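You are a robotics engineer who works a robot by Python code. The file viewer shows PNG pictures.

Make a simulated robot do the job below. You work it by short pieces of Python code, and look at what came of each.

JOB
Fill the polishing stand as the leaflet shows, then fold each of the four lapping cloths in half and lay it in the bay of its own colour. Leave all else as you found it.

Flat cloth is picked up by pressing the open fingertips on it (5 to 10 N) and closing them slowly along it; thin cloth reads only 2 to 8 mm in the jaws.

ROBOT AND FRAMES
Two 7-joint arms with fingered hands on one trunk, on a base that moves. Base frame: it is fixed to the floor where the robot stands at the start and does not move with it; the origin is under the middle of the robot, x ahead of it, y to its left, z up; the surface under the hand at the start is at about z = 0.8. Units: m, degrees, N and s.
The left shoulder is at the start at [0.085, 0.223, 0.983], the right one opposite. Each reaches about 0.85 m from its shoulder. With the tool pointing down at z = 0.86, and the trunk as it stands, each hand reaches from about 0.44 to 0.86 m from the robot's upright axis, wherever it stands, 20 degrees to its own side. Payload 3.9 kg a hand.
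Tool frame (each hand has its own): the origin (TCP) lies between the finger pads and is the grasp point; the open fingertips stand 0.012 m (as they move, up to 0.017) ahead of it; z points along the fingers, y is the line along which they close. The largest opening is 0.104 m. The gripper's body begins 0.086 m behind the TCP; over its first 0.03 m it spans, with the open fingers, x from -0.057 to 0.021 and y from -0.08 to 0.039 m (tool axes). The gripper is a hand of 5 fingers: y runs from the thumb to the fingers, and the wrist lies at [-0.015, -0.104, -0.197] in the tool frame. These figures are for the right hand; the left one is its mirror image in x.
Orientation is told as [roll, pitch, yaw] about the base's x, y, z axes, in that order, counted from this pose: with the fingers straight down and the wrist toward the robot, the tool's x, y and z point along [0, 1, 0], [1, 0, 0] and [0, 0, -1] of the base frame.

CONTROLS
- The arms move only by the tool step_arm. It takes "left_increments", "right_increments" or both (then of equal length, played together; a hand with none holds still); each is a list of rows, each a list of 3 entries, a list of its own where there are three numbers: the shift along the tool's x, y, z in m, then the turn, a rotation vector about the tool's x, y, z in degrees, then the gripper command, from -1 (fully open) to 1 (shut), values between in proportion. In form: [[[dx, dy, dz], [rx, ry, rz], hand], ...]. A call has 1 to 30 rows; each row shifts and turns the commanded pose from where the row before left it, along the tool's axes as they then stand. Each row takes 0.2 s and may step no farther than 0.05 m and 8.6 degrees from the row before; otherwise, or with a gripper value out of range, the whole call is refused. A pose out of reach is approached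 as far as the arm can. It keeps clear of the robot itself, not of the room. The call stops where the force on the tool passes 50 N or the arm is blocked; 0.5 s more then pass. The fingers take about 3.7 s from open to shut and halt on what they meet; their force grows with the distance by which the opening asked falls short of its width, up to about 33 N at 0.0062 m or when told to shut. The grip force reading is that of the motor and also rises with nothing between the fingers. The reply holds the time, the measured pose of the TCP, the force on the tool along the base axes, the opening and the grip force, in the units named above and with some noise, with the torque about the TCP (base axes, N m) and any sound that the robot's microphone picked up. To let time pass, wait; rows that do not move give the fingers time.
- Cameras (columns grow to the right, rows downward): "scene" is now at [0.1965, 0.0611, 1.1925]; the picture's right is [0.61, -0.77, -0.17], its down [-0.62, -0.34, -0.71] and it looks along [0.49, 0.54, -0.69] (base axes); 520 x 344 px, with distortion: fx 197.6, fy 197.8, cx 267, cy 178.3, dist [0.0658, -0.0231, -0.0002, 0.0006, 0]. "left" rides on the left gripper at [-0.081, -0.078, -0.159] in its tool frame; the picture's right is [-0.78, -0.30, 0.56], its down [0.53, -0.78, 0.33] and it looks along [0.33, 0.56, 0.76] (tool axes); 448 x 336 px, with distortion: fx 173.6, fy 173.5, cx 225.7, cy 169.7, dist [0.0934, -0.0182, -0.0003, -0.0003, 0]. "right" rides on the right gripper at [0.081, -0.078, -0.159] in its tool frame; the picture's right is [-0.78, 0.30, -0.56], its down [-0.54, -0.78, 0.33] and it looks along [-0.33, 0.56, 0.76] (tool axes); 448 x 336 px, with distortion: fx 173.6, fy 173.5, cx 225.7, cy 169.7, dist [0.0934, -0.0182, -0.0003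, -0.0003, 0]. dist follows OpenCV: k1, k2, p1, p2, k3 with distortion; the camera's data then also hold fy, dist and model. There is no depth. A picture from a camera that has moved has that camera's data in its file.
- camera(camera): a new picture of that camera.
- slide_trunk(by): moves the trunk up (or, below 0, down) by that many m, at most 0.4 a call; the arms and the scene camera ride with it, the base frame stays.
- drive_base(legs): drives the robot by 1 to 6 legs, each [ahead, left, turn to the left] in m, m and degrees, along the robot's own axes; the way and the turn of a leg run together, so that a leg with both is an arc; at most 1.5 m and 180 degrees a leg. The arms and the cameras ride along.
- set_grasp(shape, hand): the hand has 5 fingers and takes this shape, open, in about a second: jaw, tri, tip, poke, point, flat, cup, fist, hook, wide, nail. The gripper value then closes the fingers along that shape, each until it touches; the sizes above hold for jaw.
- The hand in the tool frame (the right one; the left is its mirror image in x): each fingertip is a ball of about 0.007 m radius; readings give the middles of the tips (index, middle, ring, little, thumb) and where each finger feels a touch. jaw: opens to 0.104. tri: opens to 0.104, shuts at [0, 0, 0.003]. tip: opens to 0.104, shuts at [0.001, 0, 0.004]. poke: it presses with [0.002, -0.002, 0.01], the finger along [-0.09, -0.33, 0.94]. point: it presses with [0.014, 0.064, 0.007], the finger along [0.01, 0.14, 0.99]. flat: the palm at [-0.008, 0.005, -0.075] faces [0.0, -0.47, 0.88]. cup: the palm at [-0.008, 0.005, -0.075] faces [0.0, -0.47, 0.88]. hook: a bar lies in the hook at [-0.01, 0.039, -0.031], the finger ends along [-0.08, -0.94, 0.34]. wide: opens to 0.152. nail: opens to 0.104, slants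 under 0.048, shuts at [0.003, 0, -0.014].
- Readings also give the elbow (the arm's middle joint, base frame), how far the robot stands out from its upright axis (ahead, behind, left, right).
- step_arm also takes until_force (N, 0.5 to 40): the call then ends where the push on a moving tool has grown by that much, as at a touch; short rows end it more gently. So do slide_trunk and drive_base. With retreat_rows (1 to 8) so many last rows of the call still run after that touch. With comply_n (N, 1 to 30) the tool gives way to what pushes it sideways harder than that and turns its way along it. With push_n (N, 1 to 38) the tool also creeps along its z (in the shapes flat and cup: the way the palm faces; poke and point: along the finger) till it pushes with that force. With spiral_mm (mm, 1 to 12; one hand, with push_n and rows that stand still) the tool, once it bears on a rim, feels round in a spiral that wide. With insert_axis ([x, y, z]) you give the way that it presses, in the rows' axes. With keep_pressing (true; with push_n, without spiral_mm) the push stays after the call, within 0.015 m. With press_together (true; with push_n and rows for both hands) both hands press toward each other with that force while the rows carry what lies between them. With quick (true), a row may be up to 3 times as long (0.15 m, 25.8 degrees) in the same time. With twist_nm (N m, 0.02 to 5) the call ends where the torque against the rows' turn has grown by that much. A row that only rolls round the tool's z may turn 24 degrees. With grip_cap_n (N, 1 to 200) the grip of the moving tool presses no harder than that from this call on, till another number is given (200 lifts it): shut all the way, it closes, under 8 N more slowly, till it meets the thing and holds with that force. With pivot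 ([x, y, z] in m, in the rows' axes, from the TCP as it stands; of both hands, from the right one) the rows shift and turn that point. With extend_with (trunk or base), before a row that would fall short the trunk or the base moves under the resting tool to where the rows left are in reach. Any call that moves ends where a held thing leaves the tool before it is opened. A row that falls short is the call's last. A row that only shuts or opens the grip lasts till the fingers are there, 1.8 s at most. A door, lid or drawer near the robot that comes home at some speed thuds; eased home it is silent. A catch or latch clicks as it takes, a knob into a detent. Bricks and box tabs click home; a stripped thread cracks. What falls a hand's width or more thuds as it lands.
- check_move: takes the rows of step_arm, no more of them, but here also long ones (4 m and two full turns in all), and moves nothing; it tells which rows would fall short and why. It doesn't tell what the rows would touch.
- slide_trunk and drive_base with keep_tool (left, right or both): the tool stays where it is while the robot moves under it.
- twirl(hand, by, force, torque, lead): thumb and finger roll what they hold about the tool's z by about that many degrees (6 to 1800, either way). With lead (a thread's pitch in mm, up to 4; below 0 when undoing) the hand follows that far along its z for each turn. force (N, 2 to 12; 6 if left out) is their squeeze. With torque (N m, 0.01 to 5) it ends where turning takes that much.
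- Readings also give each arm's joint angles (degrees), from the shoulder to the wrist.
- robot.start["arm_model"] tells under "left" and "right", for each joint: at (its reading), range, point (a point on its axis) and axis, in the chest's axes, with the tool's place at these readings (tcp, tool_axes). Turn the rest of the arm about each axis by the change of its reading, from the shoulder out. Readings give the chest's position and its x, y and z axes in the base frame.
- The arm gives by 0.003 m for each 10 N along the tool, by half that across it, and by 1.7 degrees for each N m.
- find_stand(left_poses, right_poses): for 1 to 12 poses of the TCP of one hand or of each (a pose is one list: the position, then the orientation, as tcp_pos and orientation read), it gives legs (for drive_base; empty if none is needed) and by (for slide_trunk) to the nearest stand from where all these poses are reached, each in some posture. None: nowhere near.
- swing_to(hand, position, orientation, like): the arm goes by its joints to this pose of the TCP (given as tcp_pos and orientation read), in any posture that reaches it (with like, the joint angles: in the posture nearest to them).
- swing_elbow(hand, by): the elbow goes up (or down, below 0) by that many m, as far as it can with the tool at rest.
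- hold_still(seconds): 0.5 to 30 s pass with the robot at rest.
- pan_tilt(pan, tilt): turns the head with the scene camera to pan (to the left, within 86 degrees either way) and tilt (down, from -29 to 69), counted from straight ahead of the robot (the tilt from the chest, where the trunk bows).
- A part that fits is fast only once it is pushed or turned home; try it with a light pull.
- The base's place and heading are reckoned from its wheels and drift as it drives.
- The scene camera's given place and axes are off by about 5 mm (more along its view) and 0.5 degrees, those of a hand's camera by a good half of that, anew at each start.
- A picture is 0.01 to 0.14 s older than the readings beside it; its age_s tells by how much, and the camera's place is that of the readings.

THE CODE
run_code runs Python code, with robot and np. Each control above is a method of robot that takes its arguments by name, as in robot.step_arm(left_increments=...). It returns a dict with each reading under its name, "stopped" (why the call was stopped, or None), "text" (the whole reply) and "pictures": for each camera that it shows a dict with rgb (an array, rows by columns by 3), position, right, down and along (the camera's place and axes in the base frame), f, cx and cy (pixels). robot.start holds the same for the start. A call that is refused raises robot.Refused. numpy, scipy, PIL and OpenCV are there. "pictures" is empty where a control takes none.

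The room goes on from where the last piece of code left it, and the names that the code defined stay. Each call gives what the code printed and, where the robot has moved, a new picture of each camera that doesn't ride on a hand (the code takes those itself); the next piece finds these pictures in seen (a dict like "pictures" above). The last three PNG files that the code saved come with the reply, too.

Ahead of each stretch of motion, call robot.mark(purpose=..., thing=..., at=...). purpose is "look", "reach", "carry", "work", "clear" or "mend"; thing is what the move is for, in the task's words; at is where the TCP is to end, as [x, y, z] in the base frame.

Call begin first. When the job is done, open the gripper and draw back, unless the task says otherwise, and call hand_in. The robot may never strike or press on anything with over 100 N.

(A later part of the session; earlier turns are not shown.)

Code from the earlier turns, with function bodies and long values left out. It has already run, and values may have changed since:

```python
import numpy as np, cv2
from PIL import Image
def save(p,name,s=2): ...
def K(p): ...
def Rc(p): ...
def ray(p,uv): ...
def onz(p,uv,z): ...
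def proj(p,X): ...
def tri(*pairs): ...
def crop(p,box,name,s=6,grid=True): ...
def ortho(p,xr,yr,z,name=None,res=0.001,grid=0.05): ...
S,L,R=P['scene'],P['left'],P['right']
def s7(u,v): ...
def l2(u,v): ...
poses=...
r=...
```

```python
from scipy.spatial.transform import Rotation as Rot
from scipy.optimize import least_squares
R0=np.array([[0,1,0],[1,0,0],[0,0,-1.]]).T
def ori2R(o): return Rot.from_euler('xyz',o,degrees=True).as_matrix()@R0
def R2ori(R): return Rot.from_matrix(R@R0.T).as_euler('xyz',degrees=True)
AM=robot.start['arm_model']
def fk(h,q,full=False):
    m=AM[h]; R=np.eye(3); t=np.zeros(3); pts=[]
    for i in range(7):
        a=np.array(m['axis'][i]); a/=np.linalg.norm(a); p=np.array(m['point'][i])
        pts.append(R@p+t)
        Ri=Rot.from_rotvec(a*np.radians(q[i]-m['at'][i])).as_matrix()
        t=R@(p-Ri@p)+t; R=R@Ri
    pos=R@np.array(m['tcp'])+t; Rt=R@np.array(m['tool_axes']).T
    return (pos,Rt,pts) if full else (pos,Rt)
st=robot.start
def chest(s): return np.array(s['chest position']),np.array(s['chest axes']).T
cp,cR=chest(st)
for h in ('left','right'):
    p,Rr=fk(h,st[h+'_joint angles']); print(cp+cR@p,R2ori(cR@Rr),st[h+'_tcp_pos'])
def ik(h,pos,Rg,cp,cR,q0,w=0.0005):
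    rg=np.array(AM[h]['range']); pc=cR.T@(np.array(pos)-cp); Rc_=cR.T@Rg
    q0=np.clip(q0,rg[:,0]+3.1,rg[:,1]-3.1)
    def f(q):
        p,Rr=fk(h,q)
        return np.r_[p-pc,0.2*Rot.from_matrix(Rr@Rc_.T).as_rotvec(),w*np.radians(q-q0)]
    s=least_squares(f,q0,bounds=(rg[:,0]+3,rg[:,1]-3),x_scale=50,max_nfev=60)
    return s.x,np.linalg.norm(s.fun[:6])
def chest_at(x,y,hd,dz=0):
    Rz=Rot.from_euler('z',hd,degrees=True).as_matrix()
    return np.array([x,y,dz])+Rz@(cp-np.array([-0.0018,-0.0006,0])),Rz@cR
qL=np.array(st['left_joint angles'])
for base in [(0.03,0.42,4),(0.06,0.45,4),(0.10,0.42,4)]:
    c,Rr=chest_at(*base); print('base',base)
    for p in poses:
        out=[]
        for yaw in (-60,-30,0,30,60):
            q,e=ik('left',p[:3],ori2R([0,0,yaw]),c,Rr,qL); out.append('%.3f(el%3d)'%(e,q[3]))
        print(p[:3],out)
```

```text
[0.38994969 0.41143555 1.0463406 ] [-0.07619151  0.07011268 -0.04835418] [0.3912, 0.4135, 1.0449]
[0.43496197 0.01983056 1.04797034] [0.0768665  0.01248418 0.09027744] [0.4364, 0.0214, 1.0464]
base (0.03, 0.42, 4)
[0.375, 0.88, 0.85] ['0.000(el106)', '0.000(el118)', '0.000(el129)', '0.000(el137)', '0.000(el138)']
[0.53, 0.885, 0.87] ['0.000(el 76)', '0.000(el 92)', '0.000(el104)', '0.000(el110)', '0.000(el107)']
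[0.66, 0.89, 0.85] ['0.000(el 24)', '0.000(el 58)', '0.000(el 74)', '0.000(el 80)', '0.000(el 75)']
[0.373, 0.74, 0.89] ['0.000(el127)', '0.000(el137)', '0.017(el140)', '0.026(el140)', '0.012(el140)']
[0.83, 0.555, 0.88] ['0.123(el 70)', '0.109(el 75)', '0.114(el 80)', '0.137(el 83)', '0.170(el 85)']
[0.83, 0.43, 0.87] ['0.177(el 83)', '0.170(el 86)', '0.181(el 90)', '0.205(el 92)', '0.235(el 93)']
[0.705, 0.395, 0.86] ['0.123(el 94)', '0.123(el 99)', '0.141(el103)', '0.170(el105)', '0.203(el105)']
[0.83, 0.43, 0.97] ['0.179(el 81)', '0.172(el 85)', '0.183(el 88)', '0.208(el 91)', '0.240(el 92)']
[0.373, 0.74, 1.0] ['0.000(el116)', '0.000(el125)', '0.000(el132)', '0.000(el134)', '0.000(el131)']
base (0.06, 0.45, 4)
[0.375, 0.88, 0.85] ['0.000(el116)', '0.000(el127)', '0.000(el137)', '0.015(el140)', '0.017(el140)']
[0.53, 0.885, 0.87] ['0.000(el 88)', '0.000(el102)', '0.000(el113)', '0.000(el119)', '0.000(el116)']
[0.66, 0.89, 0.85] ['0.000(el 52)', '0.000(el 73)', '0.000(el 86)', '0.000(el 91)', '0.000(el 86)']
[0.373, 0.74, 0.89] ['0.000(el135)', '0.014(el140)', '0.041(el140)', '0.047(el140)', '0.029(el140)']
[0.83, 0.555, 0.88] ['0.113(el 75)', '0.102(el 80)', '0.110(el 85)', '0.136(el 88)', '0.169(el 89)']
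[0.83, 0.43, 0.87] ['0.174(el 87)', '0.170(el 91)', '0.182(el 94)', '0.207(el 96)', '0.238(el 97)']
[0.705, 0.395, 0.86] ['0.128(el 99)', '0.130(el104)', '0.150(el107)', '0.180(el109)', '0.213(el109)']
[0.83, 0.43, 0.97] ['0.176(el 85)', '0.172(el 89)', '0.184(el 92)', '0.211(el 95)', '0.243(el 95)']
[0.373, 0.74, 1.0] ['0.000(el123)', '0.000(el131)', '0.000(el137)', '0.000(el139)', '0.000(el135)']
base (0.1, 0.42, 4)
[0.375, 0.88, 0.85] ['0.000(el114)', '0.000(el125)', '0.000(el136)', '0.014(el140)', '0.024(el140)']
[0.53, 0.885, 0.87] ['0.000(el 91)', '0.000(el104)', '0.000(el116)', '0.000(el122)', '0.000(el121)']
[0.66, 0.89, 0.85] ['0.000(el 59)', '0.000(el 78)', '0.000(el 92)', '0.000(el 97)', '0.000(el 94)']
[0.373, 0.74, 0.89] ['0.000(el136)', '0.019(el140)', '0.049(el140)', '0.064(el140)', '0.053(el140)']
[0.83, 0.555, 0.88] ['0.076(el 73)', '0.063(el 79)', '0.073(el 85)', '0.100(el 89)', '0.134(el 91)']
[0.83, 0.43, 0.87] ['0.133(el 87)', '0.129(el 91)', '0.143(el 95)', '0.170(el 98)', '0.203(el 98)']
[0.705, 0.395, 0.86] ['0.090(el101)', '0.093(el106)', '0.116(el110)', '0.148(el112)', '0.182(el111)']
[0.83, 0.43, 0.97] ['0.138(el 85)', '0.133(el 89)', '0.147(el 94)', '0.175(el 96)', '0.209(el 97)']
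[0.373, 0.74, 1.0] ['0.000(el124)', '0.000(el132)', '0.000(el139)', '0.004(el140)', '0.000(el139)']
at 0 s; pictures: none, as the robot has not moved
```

```python
def rodr(a,th):
    Kx=np.array([[0,-a[2],a[1]],[a[2],0,-a[0]],[-a[1],a[0],0]]); return np.eye(3)+np.sin(th)*Kx+(1-np.cos(th))*Kx@Kx
AX={h:np.array(AM[h]['axis'])/np.linalg.norm(AM[h]['axis'],axis=1)[:,None] for h in AM}
PT={h:np.array(AM[h]['point']) for h in AM}
def fkJ(h,q):
    m=AM[h]; R=np.eye(3); t=np.zeros(3); pts=[];axs=[]
    for i in range(7):
        a=AX[h][i]; p=PT[h][i]; pts.append(R@p+t); axs.append(R@a)
        Ri=rodr(a,np.radians(q[i]-m['at'][i])); t=R@(p-Ri@p)+t; R=R@Ri
    pos=R@np.array(m['tcp'])+t; Rt=R@np.array(m['tool_axes']).T
    pts=np.array(pts);axs=np.array(axs)
    return pos,Rt,np.r_[np.cross(axs,pos-pts).T,0.2*axs.T],pts
def ik(h,pos,Rg,cp,cR,q0,it=80):
    rg=np.array(AM[h]['range'])+[3,-3]; pc=cR.T@(np.array(pos)-cp); Rc_=cR.T@Rg
    q=np.clip(np.array(q0,float),rg[:,0],rg[:,1])
    for k in range(it):
        p,Rr,J,_=fkJ(h,q); e=np.r_[pc-p,0.2*cv2.Rodrigues(Rc_@Rr.T)[0].ravel()]
        if np.linalg.norm(e)<3e-4: break
        e2=e*min(1,0.08/np.linalg.norm(e)); Jm=J.copy()
        for _ in range(2):
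            dq=np.degrees(Jm.T@np.linalg.solve(Jm@Jm.T+2e-4*np.eye(6),e2))
            hit=((q>=rg[:,1]-1e-6)&(dq>0))|((q<=rg[:,0]+1e-6)&(dq<0))
            if not hit.any(): break
            Jm[:,hit]=0
        q=np.clip(q+dq,rg[:,0],rg[:,1])
    return q,np.linalg.norm(e)
qR=np.array(st['right_joint angles'])
mir=np.array([1,1,-1,1,-1,-1,-1])
seeds={'left':[qL,qR*mir,np.array([100,45,50,80,90,-90,60])],'right':[qR,qL*mir,np.array([100,45,50,80,90,-90,60])*mir]}
def ikm(h,pos,Rg,c,Rr):
    best=None
    for s in seeds[h]:
        q,e=ik(h,pos,Rg,c,Rr,s)
        if best is None or e<best[1]: best=(q,e)
        if e<5e-4: break
    return best
for base in [(0.05,0.35,4),(0.10,0.33,4),(0.10,0.40,4)]:
    c,Rr=chest_at(*base); print('base',base)
    for p in poses:
        out=[]
        for yaw in (-60,-30,0,30,60):
            q,e=ikm('left',p[:3],ori2R([0,0,yaw]),c,Rr); out.append('%.3f(el%3d)'%(e,q[3]))
        print(p[:3],out,q.round())
print(fkJ('left',qL)[3].round(3))
```

```text
base (0.05, 0.35, 4)
[0.375, 0.88, 0.85] ['0.000(el 94)', '0.000(el106)', '0.000(el118)', '0.000(el128)', '0.000(el131)'] [ 78. 109. -55. 132.  66. -86.  82.]
[0.53, 0.885, 0.87] ['0.000(el 64)', '0.000(el 82)', '0.000(el 96)', '0.000(el104)', '0.000(el104)'] [ -5. 119.  15. 104.  77. -71.  87.]
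[0.66, 0.89, 0.85] ['0.012(el 12)', '0.000(el 46)', '0.000(el 67)', '0.000(el 75)', '0.000(el 73)'] [-33. 139.  24.  73.  93. -57.  80.]
[0.373, 0.74, 0.89] ['0.000(el119)', '0.000(el130)', '0.000(el140)', '0.018(el141)', '0.014(el141)'] [ 20. 116.  13. 141.  89. -93. 108.]
[0.83, 0.555, 0.88] ['0.089(el 62)', '0.002(el  7)', '0.000(el 35)', '0.000(el 27)', '0.022(el  5)'] [119. -19. -46.   5.  14. -73.  67.]
[0.83, 0.43, 0.87] ['0.082(el  5)', '0.004(el  7)', '0.000(el 23)', '0.010(el  5)', '0.039(el  7)'] [111. -20. -75.   8.  41. -84.  82.]
[0.705, 0.395, 0.86] ['0.000(el 63)', '0.000(el 76)', '0.000(el 78)', '0.000(el 69)', '0.000(el 49)'] [ 113.   -7.  -89.   50.   61. -108.  106.]
[0.83, 0.43, 0.97] ['0.096(el  5)', '0.020(el  5)', '0.039(el 10)', '0.039(el 20)', '0.086(el  5)'] [123. -20. -82.   5.  56. -67.  45.]
[0.373, 0.74, 1.0] ['0.000(el109)', '0.000(el119)', '0.000(el127)', '0.000(el132)', '0.000(el131)'] [ 33. 130.  15. 132. 105. -92.  96.]
base (0.1, 0.33, 4)
[0.375, 0.88, 0.85] ['0.000(el 95)', '0.000(el106)', '0.000(el118)', '0.000(el129)', '0.000(el134)'] [ 97. 119. -70. 134.  66. -85.  73.]
[0.53, 0.885, 0.87] ['0.000(el 70)', '0.000(el 86)', '0.000(el100)', '0.000(el109)', '0.000(el110)'] [  49.   78.  -11.  111.   51. -105.   67.]
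[0.66, 0.89, 0.85] ['0.000(el 24)', '0.000(el 57)', '0.000(el 75)', '0.000(el 84)', '0.000(el 84)'] [-24. 130.  20.  84.  85. -59.  82.]
[0.373, 0.74, 0.89] ['0.000(el122)', '0.000(el132)', '0.005(el141)', '0.030(el141)', '0.034(el141)'] [  60.   99.  -14.  141.   88. -112.   96.]
[0.83, 0.555, 0.88] ['0.002(el  7)', '0.000(el 50)', '0.000(el 61)', '0.000(el 57)', '0.000(el 38)'] [ 104.    3.  -56.   39.   24. -103.   75.]
[0.83, 0.43, 0.87] ['0.000(el 21)', '0.000(el 50)', '0.000(el 57)', '0.000(el 47)', '0.003(el  7)'] [112. -20. -71.   8.  37. -92.  80.]
[0.705, 0.395, 0.86] ['0.000(el 81)', '0.000(el 91)', '0.000(el 93)', '0.000(el 86)', '0.000(el 71)'] [ 118.    3.  -95.   71.   71. -110.  119.]
[0.83, 0.43, 0.97] ['0.011(el  5)', '0.000(el 38)', '0.000(el 45)', '0.000(el 34)', '0.051(el 14)'] [121. -16. -78.  15.  48. -99.  78.]
[0.373, 0.74, 1.0] ['0.000(el111)', '0.000(el120)', '0.000(el129)', '0.000(el135)', '0.000(el136)'] [  50.  120.    8.  136.  104. -103.   92.]
base (0.1, 0.4, 4)
[0.375, 0.88, 0.85] ['0.000(el110)', '0.000(el121)', '0.000(el132)', '0.003(el141)', '0.015(el141)'] [ 89. 113. -60. 141.  72. -93.  84.]
[0.53, 0.885, 0.87] ['0.000(el 87)', '0.000(el101)', '0.000(el113)', '0.000(el120)', '0.000(el119)'] [  4. 113.  13. 120.  73. -81.  95.]
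[0.66, 0.89, 0.85] ['0.000(el 54)', '0.000(el 74)', '0.000(el 89)', '0.000(el 95)', '0.000(el 92)'] [-23. 136.  21.  93.  85. -62.  93.]
[0.373, 0.74, 0.89] ['0.000(el133)', '0.009(el141)', '0.040(el141)', '0.058(el141)', '0.051(el141)'] [ 17. 128.  22. 141. 106. -91. 112.]
[0.83, 0.555, 0.88] ['0.000(el 20)', '0.000(el 51)', '0.000(el 59)', '0.000(el 53)', '0.000(el 27)'] [ 109.   -7.  -67.   27.   33. -100.   80.]
[0.83, 0.43, 0.87] ['0.002(el  7)', '0.000(el 44)', '0.000(el 48)', '0.000(el 32)', '0.023(el 18)'] [114. -20. -90.  18.  58. -93.  91.]
[0.705, 0.395, 0.86] ['0.000(el 76)', '0.000(el 86)', '0.000(el 86)', '0.000(el 76)', '0.000(el 57)'] [ 118.  -10.  -96.   58.   72. -109.  118.]
[0.83, 0.43, 0.97] ['0.106(el  7)', '0.000(el 29)', '0.000(el 35)', '0.004(el 12)', '0.106(el 18)'] [123. -19. -87.  19.  54. -97.  82.]
[0.373, 0.74, 1.0] ['0.000(el122)', '0.000(el130)', '0.000(el137)', '0.000(el141)', '0.000(el139)'] [ 39. 134.  22. 140. 117. -93. 102.]
[[ 0.038  0.152  0.001]
 [ 0.039  0.221  0.001]
 [ 0.019  0.315  0.021]
 [-0.015  0.534  0.086]
 [ 0.043  0.51   0.163]
 [ 0.164  0.424  0.305]
 [ 0.207  0.424  0.271]]
at 0 s; pictures: none, as the robot has not moved
```

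```python
STATE={'last':robot.start}
def upd(r,show=True):
    STATE['last']=r
    if show:
        print('stopped:',r.get('stopped'),'t',r.get('clock'))
        for h in ('left','right'):
            print(h,'pos',np.round(r[h+'_tcp_pos'],4),'ori',r[h+'_orientation'],'F',r[h+'_ft_force'],'gap',r[h+'_finger_gap'],'gf',r[h+'_gripper_force'],'q',r[h+'_joint angles'])
    return r
def cam(c):
    return robot.camera(camera=c)['pictures'][c]
robot.mark(purpose="reach",thing="oil bottle",at=[0.45,0.77,1.045])
r=upd(robot.drive_base(legs=[[0.10,0.33,4.0]]))
print(r['text'])
S1,L1,R1=cam('scene'),cam('left'),cam('right')
save(S1,'a.png',3);save(L1,'b.png',3);save(R1,'c.png',2)
```

```text
stopped: None t 3.0
left pos [0.4436 0.7804 1.0453] ori [-0.2, 0.1, 5.2] F [0.0, 0.1, 0.0] gap 0.1037 gf 0.0 q [43.2, 106.7, 13.5, 111.8, 106.9, -87.6, 24.7]
right pos [0.5243 0.3939 1.0464] ori [-0.1, 0.2, 5.2] F [-0.1, 0.0, 0.1] gap 0.1037 gf 0.0 q [146.9, 16.2, -84.3, 102.8, -83.9, 95.8, -92.9]
clock: 3.0
left_tcp_pos: [0.4436, 0.7804, 1.0453]
left_orientation: [-0.2, 0.1, 5.2]
left_ft_force: [0.0, 0.1, 0.0]
left_torque: [-0.01, 0.0, -0.01]
left_finger_gap: 0.1037
left_gripper_force: 0.0
left_shape: jaw
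left_fingertips: [[-0.0058, 0.0582, 0.0034], [0.0112, 0.0593, 0.0036], [0.0284, 0.0604, -0.0004], [0.0436, 0.0576, -0.0191], [0.0002, -0.0591, 0.0019]]
left_joint angles: [43.2, 106.7, 13.5, 111.8, 106.9, -87.6, 24.7]
left_elbow: [0.098, 0.872, 1.08]
right_tcp_pos: [0.5243, 0.3939, 1.0464]
right_orientation: [-0.1, 0.2, 5.2]
right_ft_force: [-0.1, 0.0, 0.1]
right_torque: [0.0, 0.0, 0.0]
right_finger_gap: 0.1037
right_gripper_force: 0.0
right_shape: jaw
right_fingertips: [[0.0052, 0.0585, 0.0031], [-0.0109, 0.0591, 0.0035], [-0.0285, 0.058, 0.0001], [-0.0426, 0.0572, -0.0196], [-0.0004, -0.0591, 0.0017]]
right_joint angles: [146.9, 16.2, -84.3, 102.8, -83.9, 95.8, -92.9]
right_elbow: [0.44, 0.069, 1.198]
trunk travel left (down, up): [-0.118, 0.274]
robot x, y, heading: [0.0923, 0.3354, 5.2]
stands out: [0.51, 0.44, 0.61, 0.35]
chest position: [0.1387, 0.3395, 0.9933]
chest axes: [[0.9608, 0.0873, -0.2632], [-0.091, 0.9959, -0.0017], [0.262, 0.0255, 0.9647]]
head pan, tilt: [39.5, 32.0]
at 3 s; pictures: scene, a.png, b.png, c.png
```

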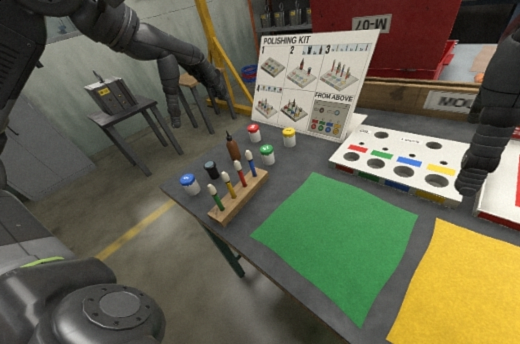

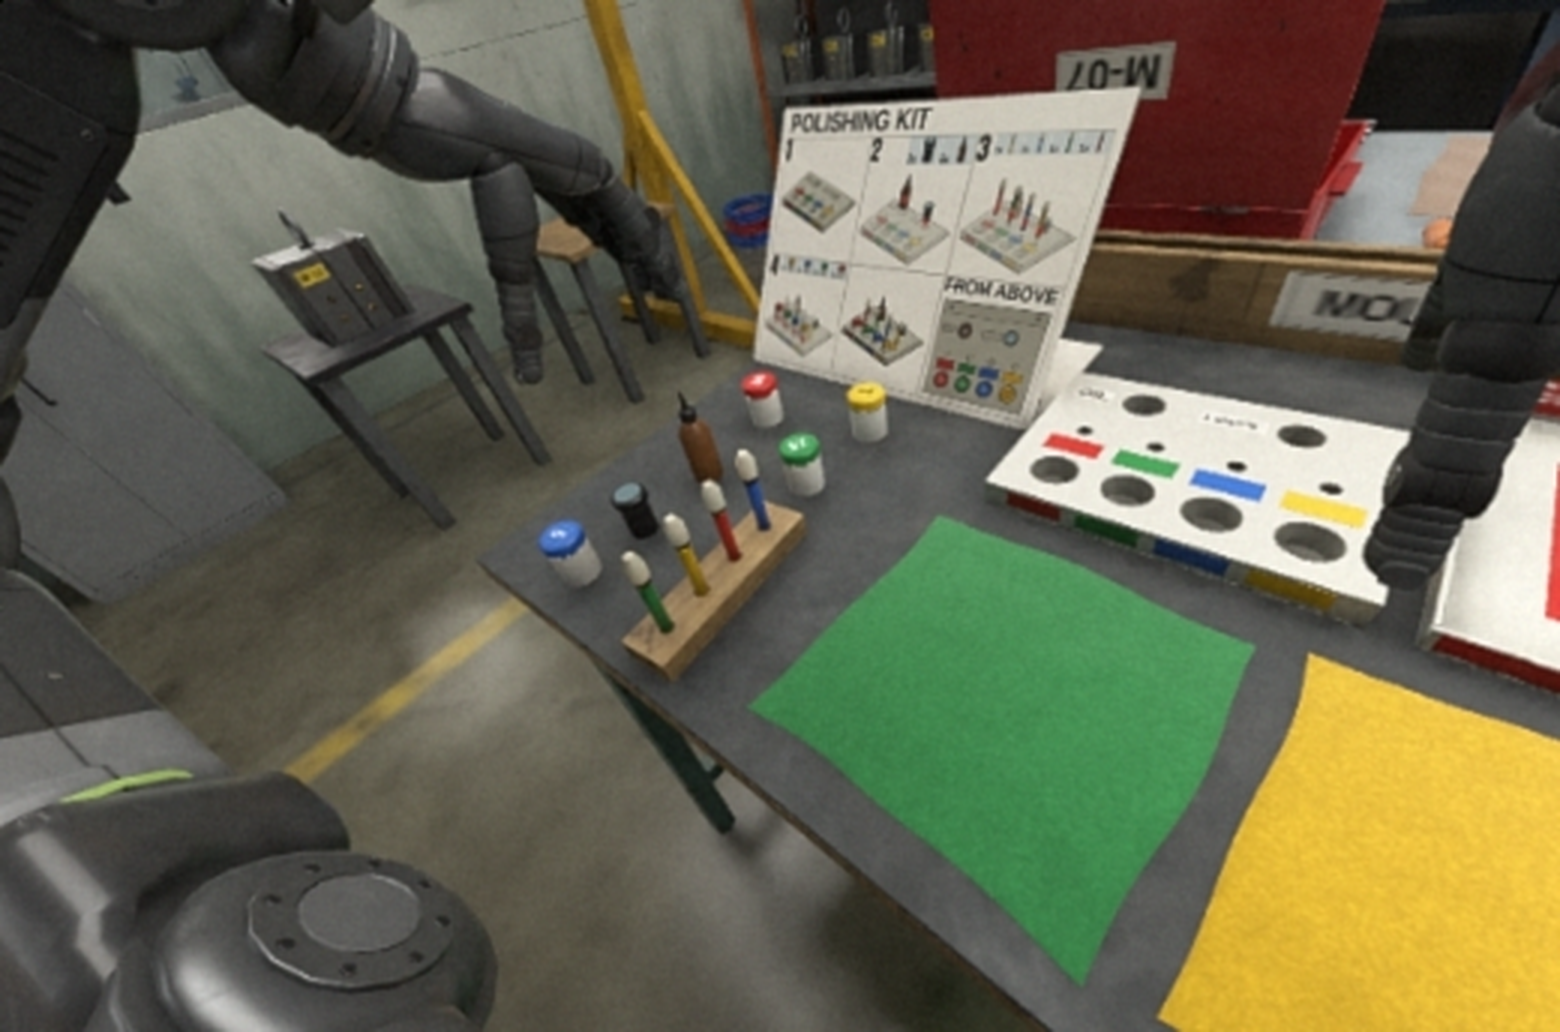

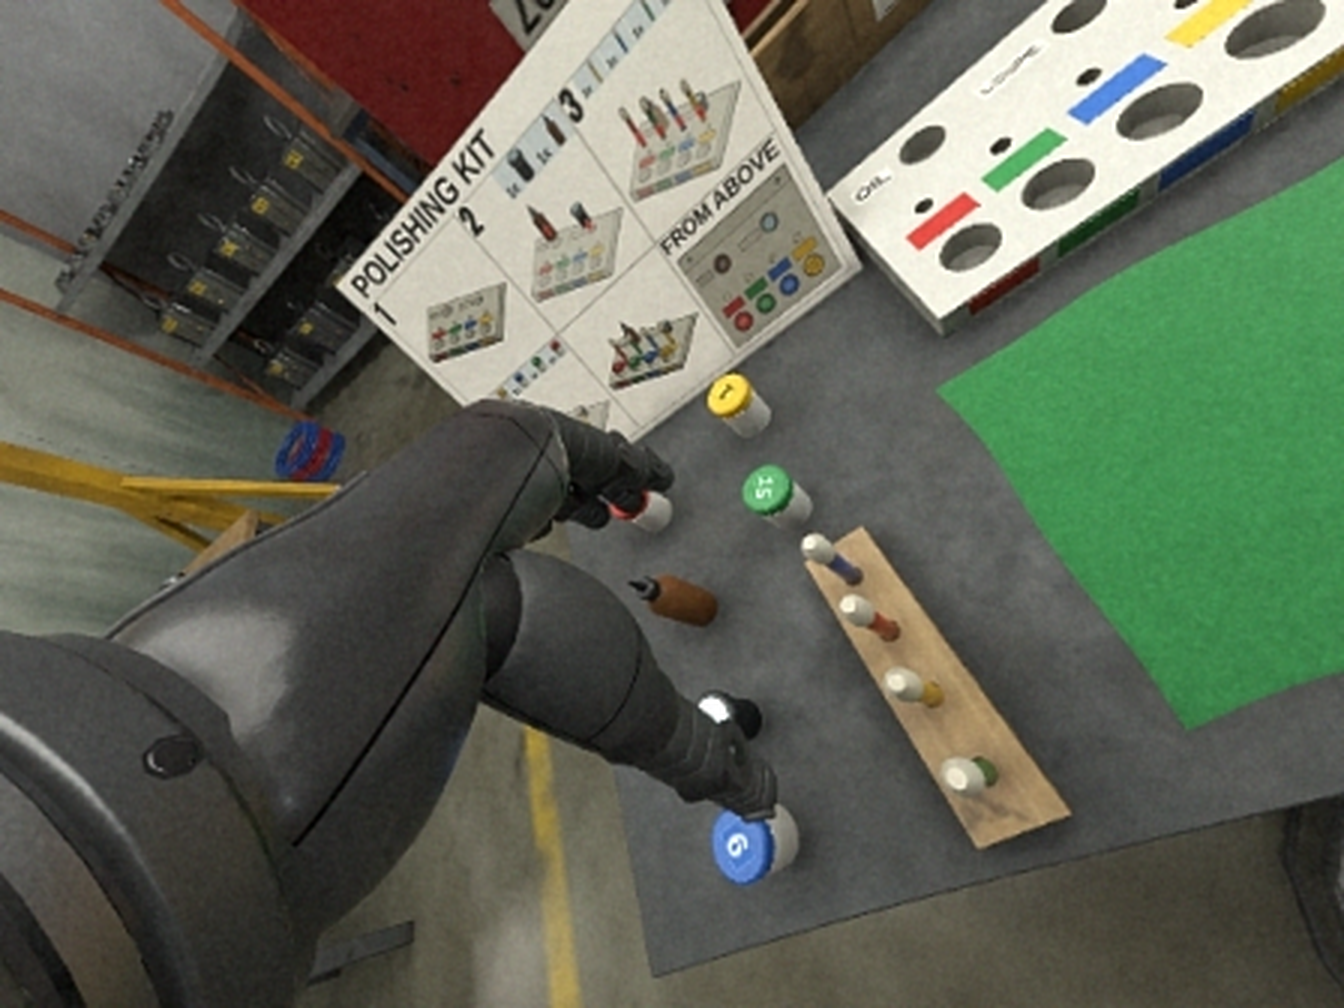

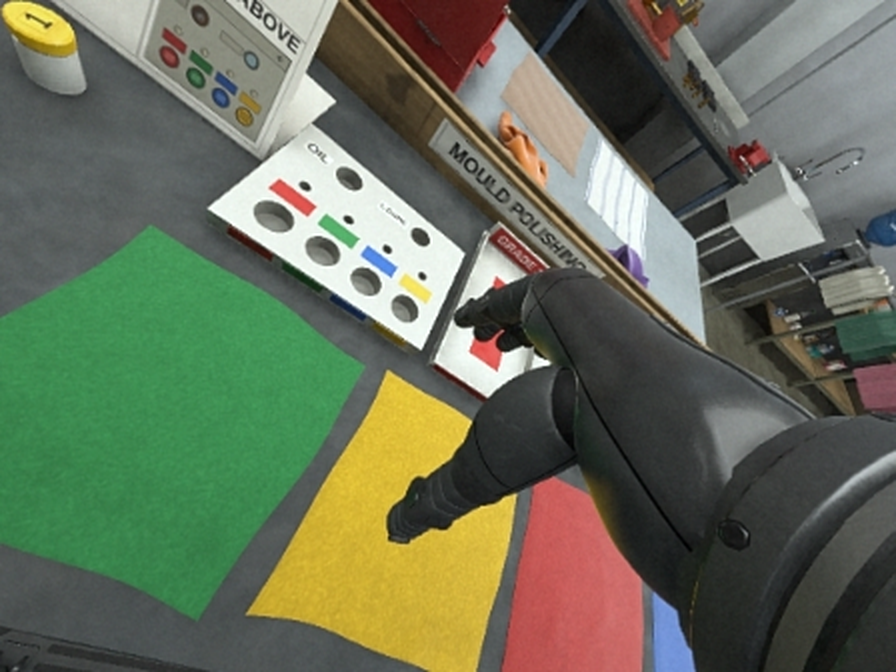

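```python
def camN(c,n=6):
    ps=[cam(c) for _ in range(n)]
    p=dict(ps[-1]); p['rgb']=np.mean([q['rgb'].astype(float) for q in ps],0).round().astype(np.uint8)
    for k in ('position','right','down','along'): p[k]=np.mean([q[k] for q in ps],0)
    return p
S1,L1,R1=camN('scene'),camN('left'),camN('right')
def t3(u,v): return (u/3-1/3,v/3-1/3)
TL=tri((S1,t3(783,105)),(L1,t3(334,285)));print(TL)
BR=tri((S1,t3(1024,428)),(L1,t3(862,266)),(R1,l2(262,158)));print(BR)
n_=None
def plane_view(p,O,ex,ey,W,H,res):
    u,v=np.meshgrid(np.arange(-0.02,W+0.02,res),np.arange(-0.02,H+0.02,res))
    pts=O+u[...,None]*ex+v[...,None]*ey
    uv=proj(p,pts.reshape(-1,3)).reshape(u.shape+(2,)).astype(np.float32)
    return cv2.remap(p['rgb'],uv[...,0],uv[...,1],cv2.INTER_LANCZOS4)
BL=onz(S1,t3(752,360),0.807);print(BL)
ex=BR[0]-BL;W=np.linalg.norm(ex);ex/=W;ey=BL-TL[0];H=np.linalg.norm(ey);ey/=H
for p,n in((S1,'a'),(L1,'b'),(R1,'c')):
    Image.fromarray(plane_view(p,TL[0],ex,ey,W,H,0.00035)).save(n+'.png')
```

```text
(array([0.8821727 , 1.04642992, 1.06407239]), [0.0002, 0.0002])
(array([0.76470092, 0.6440216 , 0.82058778]), [0.0022, 0.0009, 0.0016])
[0.74583104 1.04248922 0.807     ]
at 3 s; pictures: a.png, b.png, c.png
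```

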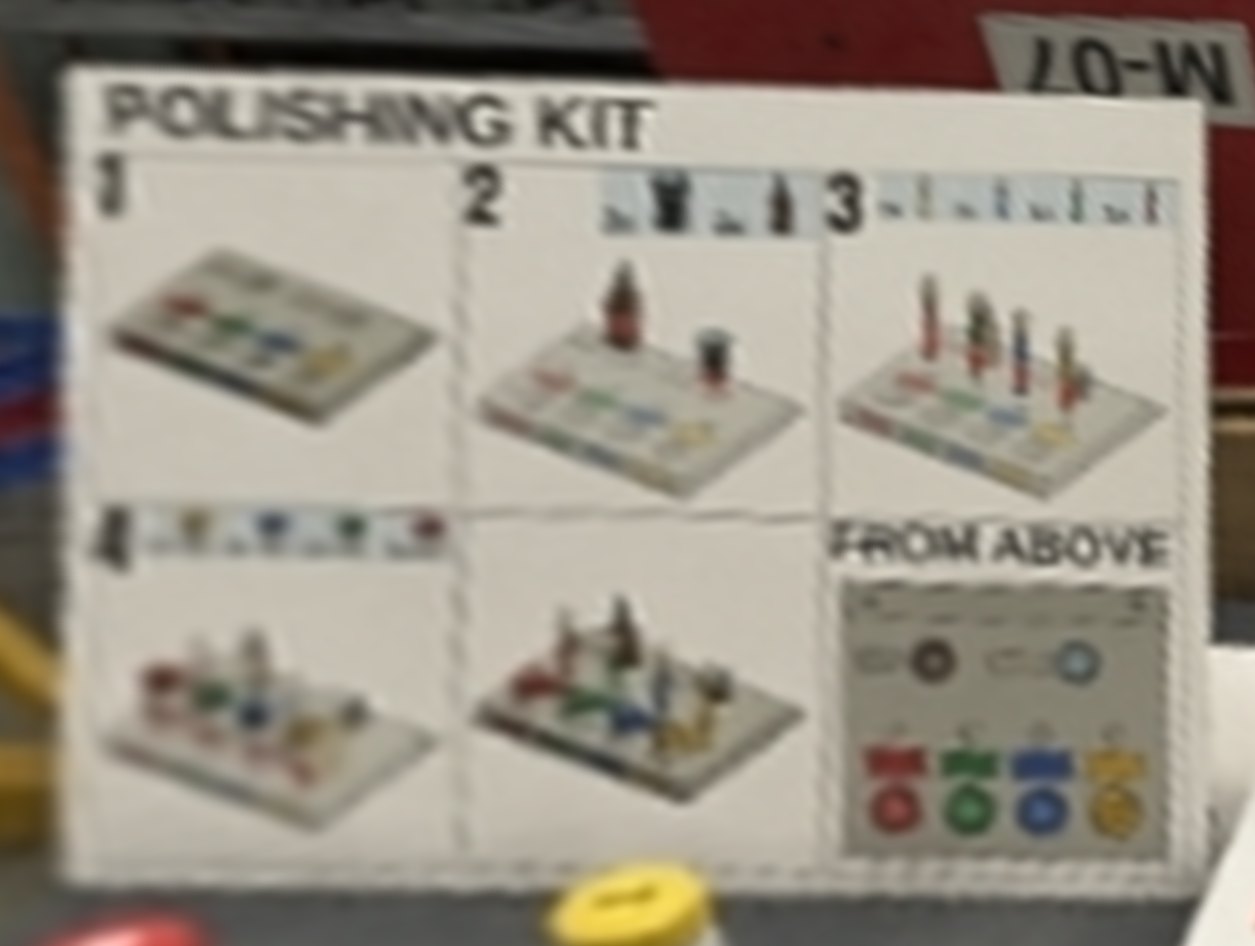

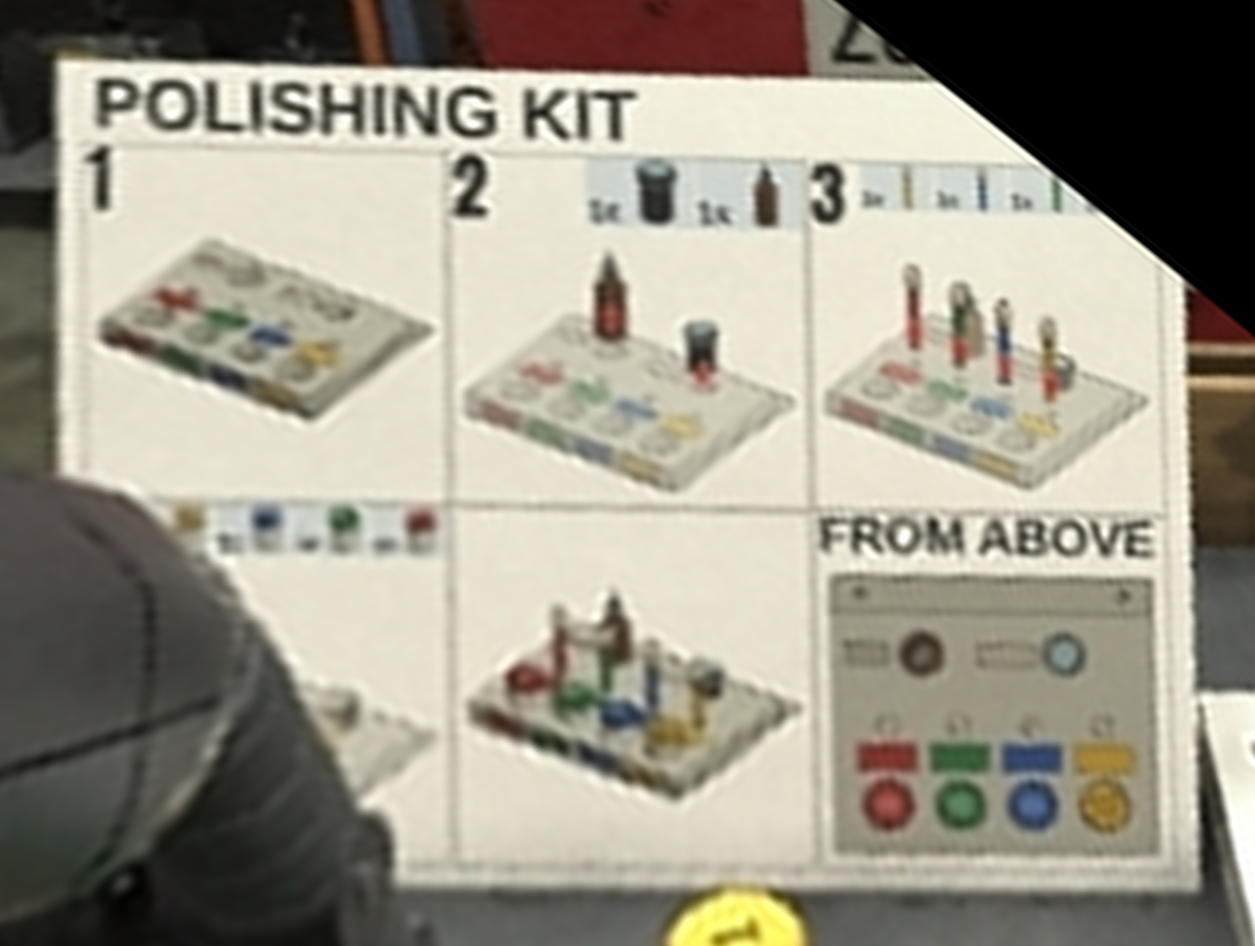

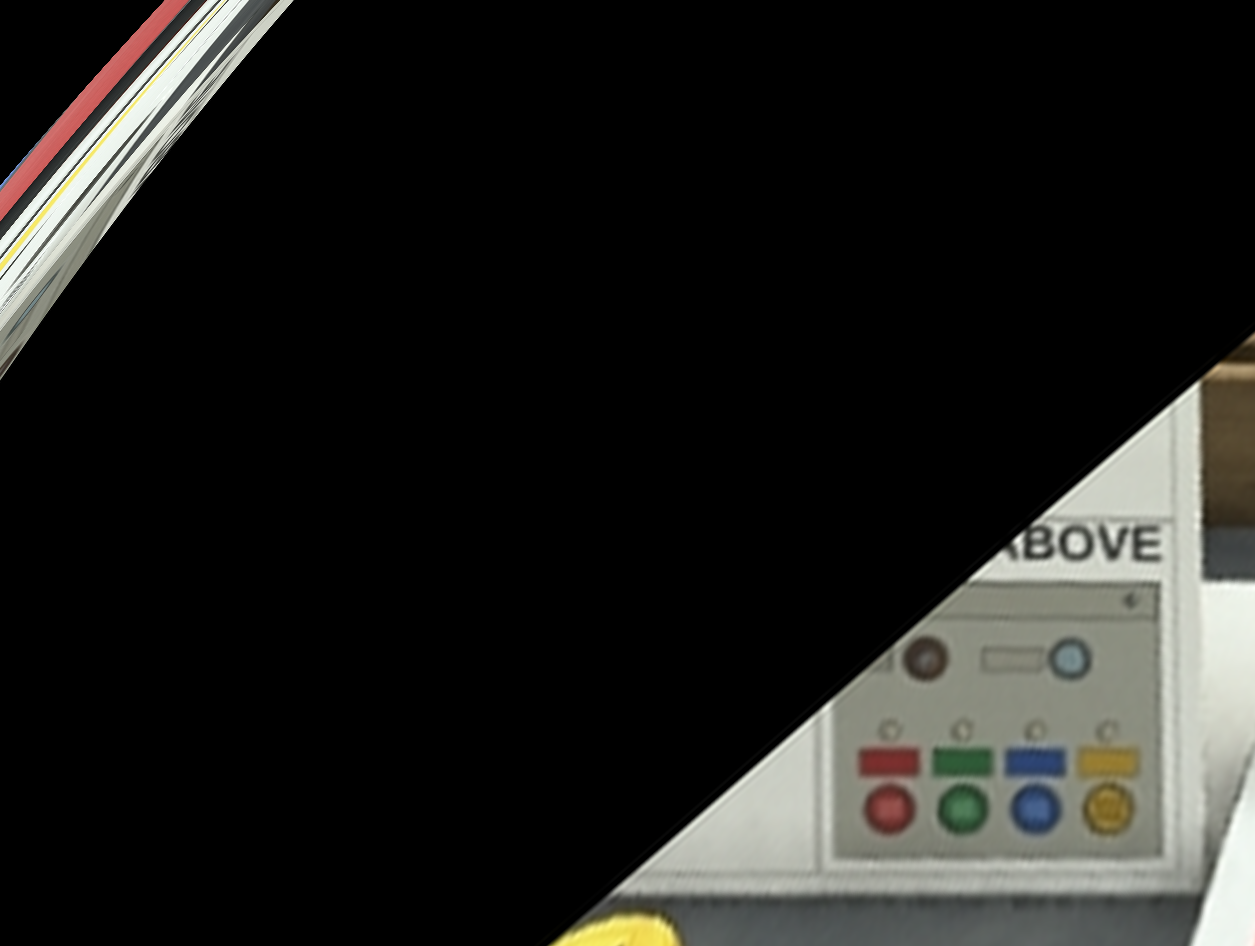

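```python
ims=[]
for p in (S1,L1,R1):
    ortho(p,(0.64,0.90),(0.33,0.67),0.838,'t.png',res=0.0006,grid=0.05); ims.append(np.array(Image.open('t.png')))
Image.fromarray(np.hstack(ims)).save('a.png')
crop(S1,(170,115,305,235),'b.png',10)
crop(L1,(195,115,365,305),'c.png',7)
```

```text
at 3 s; pictures: a.png, b.png, c.png
```

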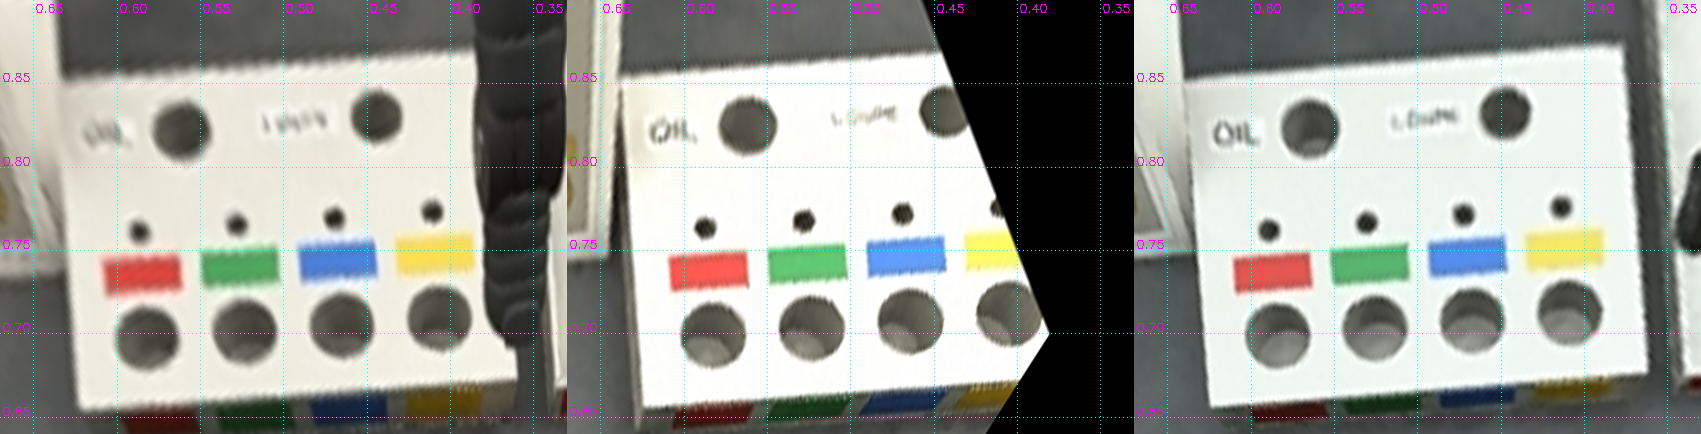

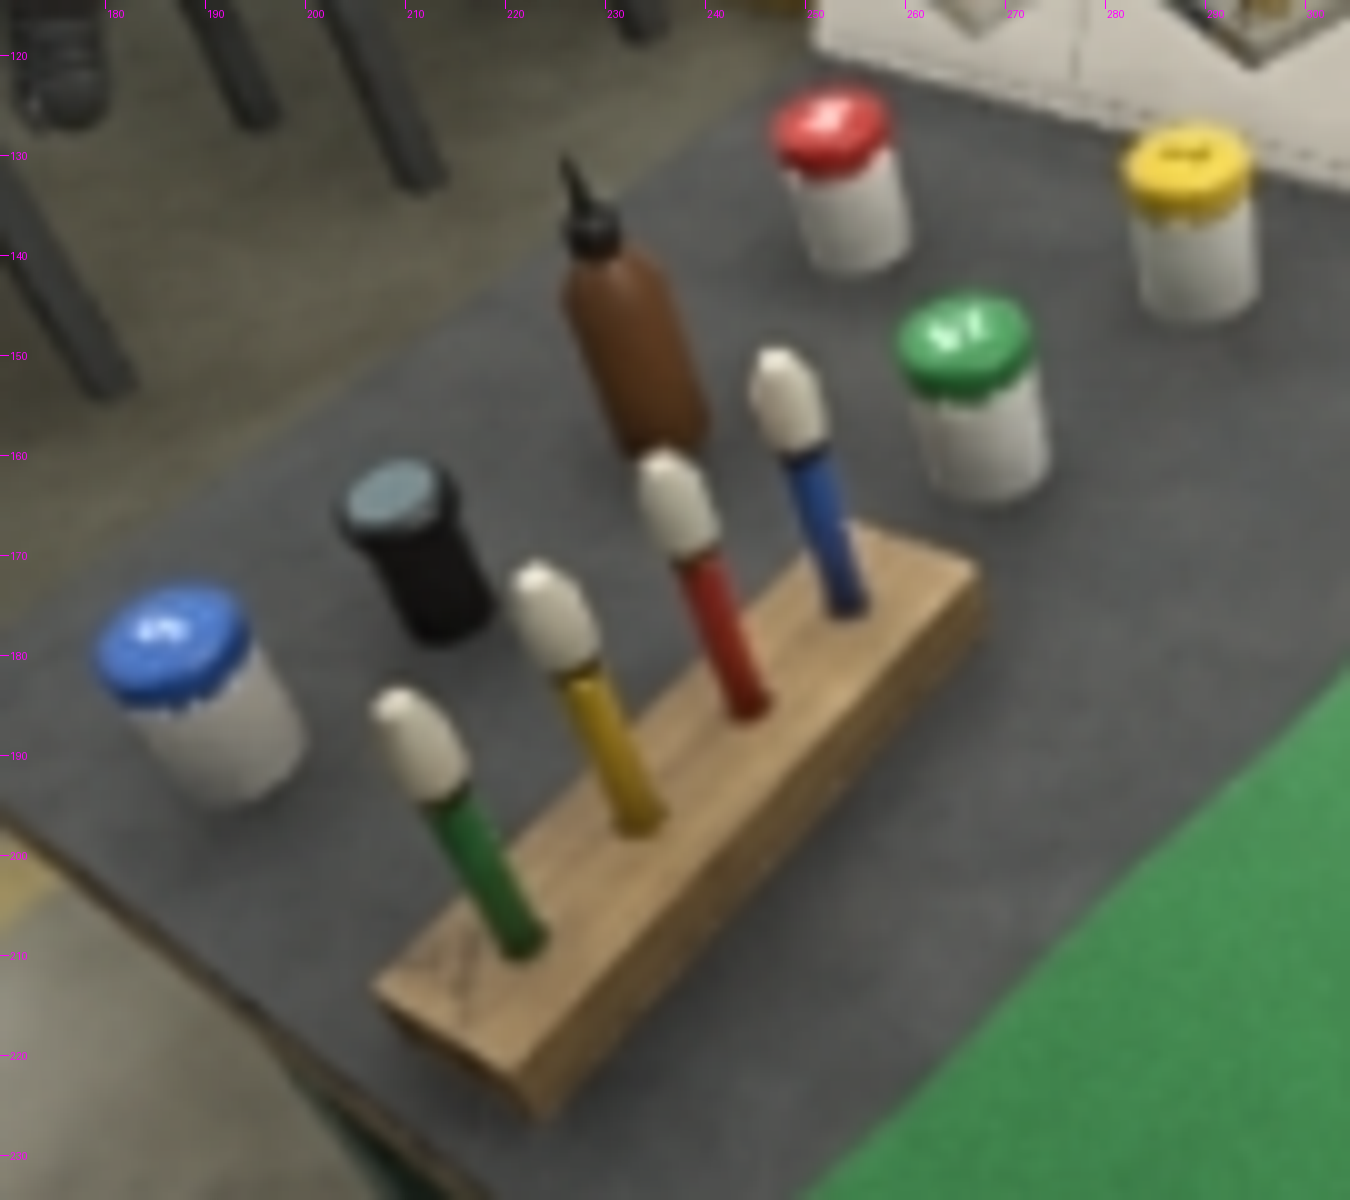

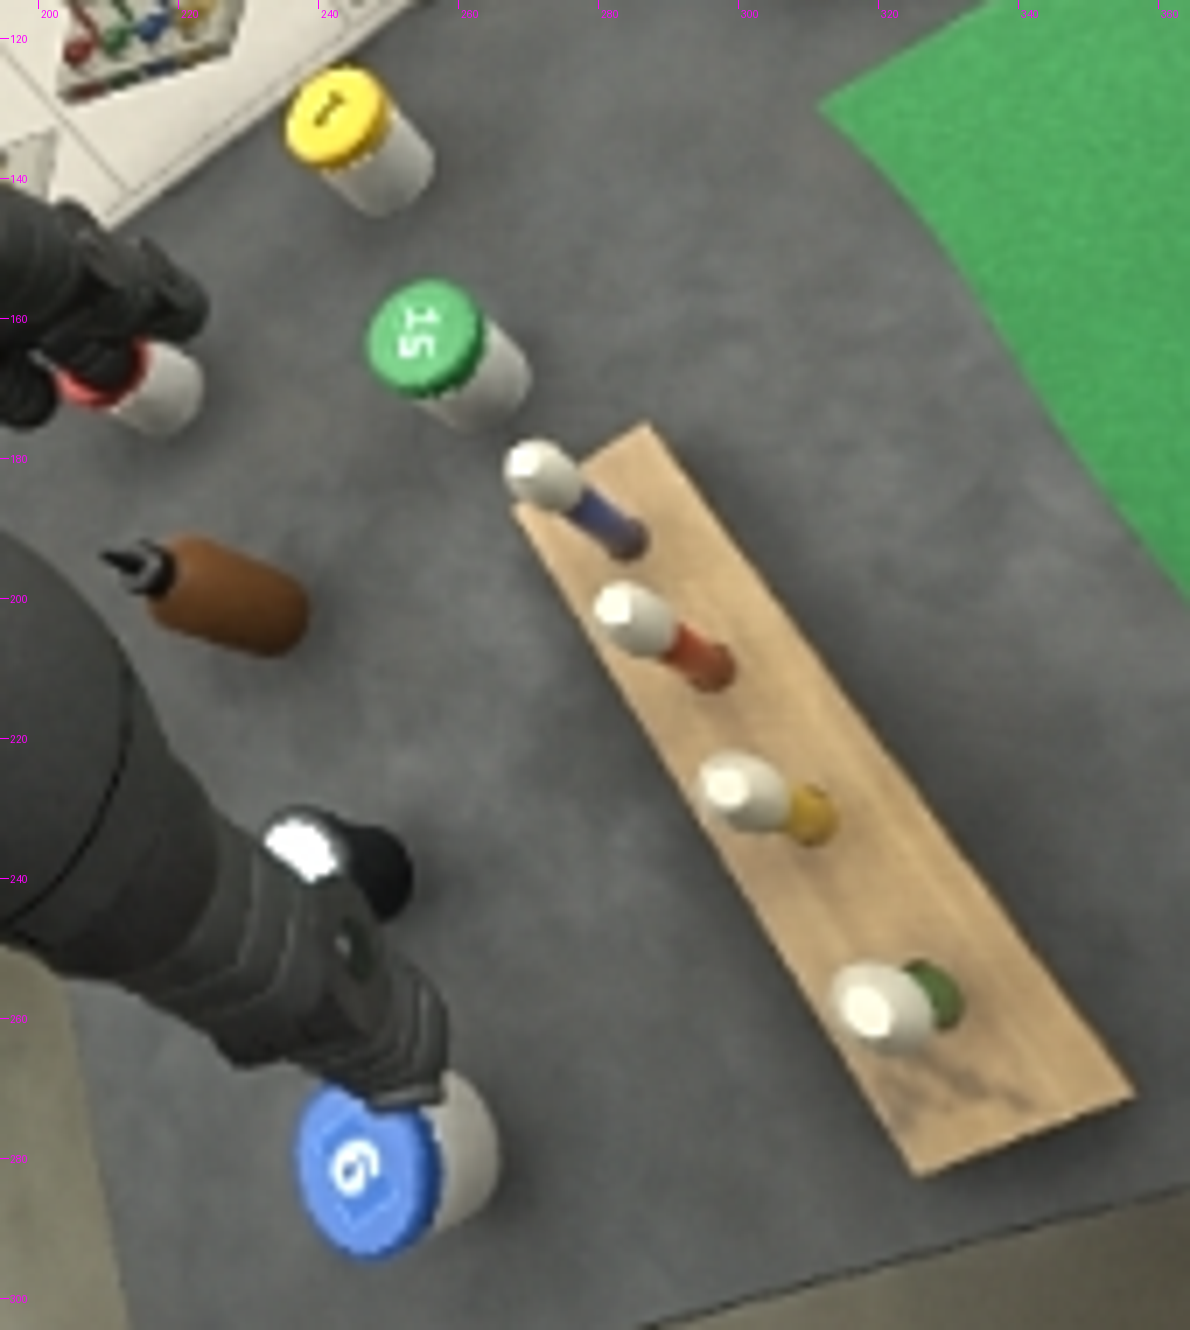

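```python
from scipy import ndimage as ndi
from scipy.sparse import lil_matrix
VIEWS={}; OBS=[]
CAL={c:np.zeros(6) for c in ('scene','left','right')}
def addview(name,p,c,stand): VIEWS[name]=(p,c,stand)
def corr(p,c,cal=None,od=None):
    cal=CAL[c] if cal is None else cal
    Rr=Rc(p); pos=np.array(p['position'])+Rr@cal[:3]; Rr=Rr@cv2.Rodrigues(cal[3:].copy())[0]
    if od is not None:
        Rz=rodr(np.array([0,0,1.]),od[2]); pos=Rz@pos+np.array([od[0],od[1],0]); Rr=Rz@Rr
    q=dict(p); q.update(position=pos,right=Rr[:,0],down=Rr[:,1],along=Rr[:,2]); return q
def blob(p,c,rad,z,dark=True,res=0.0003,frac=0.5):
    # centre of a dark hole near c on plane z; returns pixel, xy, diameter
    m=rad+0.006
    im=ortho(p,(c[0]-m,c[0]+m),(c[1]-m,c[1]+m),z,res=res).astype(float).mean(2)
    n=im.shape[0]; yy,xx=np.mgrid[:im.shape[0],:im.shape[1]]; rr=np.hypot(yy-m/res,xx-m/res)*res
    hi=np.median(im[(rr>rad+0.003)&(rr<m)]); lo=np.percentile(im[rr<rad],75 if rad>0.01 else 20)
    mk=im<lo+(hi-lo)*frac
    lab,k=ndi.label(mk); i=lab[int(m/res),int(m/res)]
    if i==0: return None
    mk=ndi.binary_fill_holes(lab==i); cy,cx=ndi.center_of_mass(mk)
    X=np.array([c[0]+m-cy*res,c[1]+m-cx*res,z]); return proj(p,X),X,2*np.sqrt(mk.sum()/np.pi)*res
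HO={'oil':((0.823,0.5615),0.0175),'loupe':((0.831,0.445),0.016),
 'sR':((0.762,0.587),0.006),'sG':((0.766,0.528),0.006),'sB':((0.771,0.470),0.006),'sY':((0.775,0.412),0.006),
 'jR':((0.698,0.583),0.0195),'jG':((0.702,0.524),0.0195),'jB':((0.706,0.465),0.0195),'jY':((0.711,0.407),0.0195)}
addview('S1',S1,'scene',1);addview('L1',L1,'left',1);addview('R1',R1,'right',1)
addview('S0',S,'scene',0);addview('L0',L,'left',0);addview('R0',R,'right',0)
vis={'S1':list(HO),'R1':list(HO),'L1':['oil','sR','sG','sB','jR','jG','jB'],'S0':list(HO),'L0':['oil','loupe','sG','sB','sY','jB','jY'],'R0':['sY','jY']}
for v,ks in vis.items():
    for k in ks:
        c,rad=HO[k]; c=np.array(c)
        if v[1]=='0': c=c+np.array([-0.003,-0.011])
        b=blob(VIEWS[v][0],c,rad,0.838)
        if b is None: print(v,k,'none'); continue
        print(v,k,b[1].round(4),round(b[2],4)); OBS.append((v,'h_'+k,b[0],0.25))
```

```text
S1 oil [0.8216 0.561  0.838 ] 0.0355
S1 loupe [0.8302 0.4443 0.838 ] 0.0318
S1 sR [0.7608 0.5865 0.838 ] 0.0119
S1 sG [0.7652 0.528  0.838 ] 0.012
S1 sB [0.769  0.4696 0.838 ] 0.012
S1 sY [0.773  0.4107 0.838 ] 0.0123
S1 jR [0.6971 0.5819 0.838 ] 0.0388
S1 jG [0.7013 0.5232 0.838 ] 0.039
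S1 jB [0.7049 0.4649 0.838 ] 0.0389
S1 jY [0.7094 0.4065 0.838 ] 0.0392
R1 oil [0.823  0.5645 0.838 ] 0.0354
R1 loupe [0.8322 0.4475 0.838 ] 0.0316
R1 sR [0.7619 0.5891 0.838 ] 0.0125
R1 sG [0.7664 0.5305 0.838 ] 0.0122
R1 sB [0.7712 0.4723 0.838 ] 0.0124
R1 sY [0.7758 0.4138 0.838 ] 0.0122
R1 jR [0.699 0.584 0.838] 0.0396
R1 jG [0.7035 0.5257 0.838 ] 0.0395
R1 jB [0.7081 0.4672 0.838 ] 0.0395
R1 jY [0.7128 0.4088 0.838 ] 0.0398
L1 oil [0.8247 0.5617 0.838 ] 0.0349
L1 sR [0.7633 0.5873 0.838 ] 0.0123
L1 sG [0.7674 0.5281 0.838 ] 0.0129
L1 sB [0.7718 0.4688 0.838 ] 0.0126
L1 jR [0.6991 0.5825 0.838 ] 0.0396
L1 jG [0.7034 0.5234 0.838 ] 0.0394
L1 jB [0.7075 0.4642 0.838 ] 0.0394
S0 oil [0.8188 0.5484 0.838 ] 0.036
S0 loupe [0.8259 0.4314 0.838 ] 0.0331
S0 sR [0.7588 0.5731 0.838 ] 0.0126
S0 sG [0.7602 0.5146 0.838 ] 0.0129
S0 sB [0.7655 0.4569 0.838 ] 0.0133
S0 sY [0.7672 0.3974 0.838 ] 0.0134
S0 jR [0.6937 0.5684 0.838 ] 0.0396
S0 jG [0.6969 0.51   0.838 ] 0.04
S0 jB [0.701  0.4519 0.838 ] 0.0393
S0 jY [0.7051 0.3935 0.838 ] 0.0395
L0 oil [0.8205 0.5521 0.838 ] 0.0351
L0 loupe [0.8281 0.4341 0.838 ] 0.0317
L0 sG [0.7634 0.5181 0.838 ] 0.0117
L0 sB [0.767  0.4595 0.838 ] 0.0113
L0 sY [0.7711 0.4008 0.838 ] 0.0109
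L0 jB [0.7029 0.4552 0.838 ] 0.0387
L0 jY [0.7067 0.3967 0.838 ] 0.0389
R0 sY [0.7676 0.4002 0.838 ] 0.012
R0 jY [0.7044 0.396  0.838 ] 0.0391
at 3 s; pictures: none, as the robot has not moved
```

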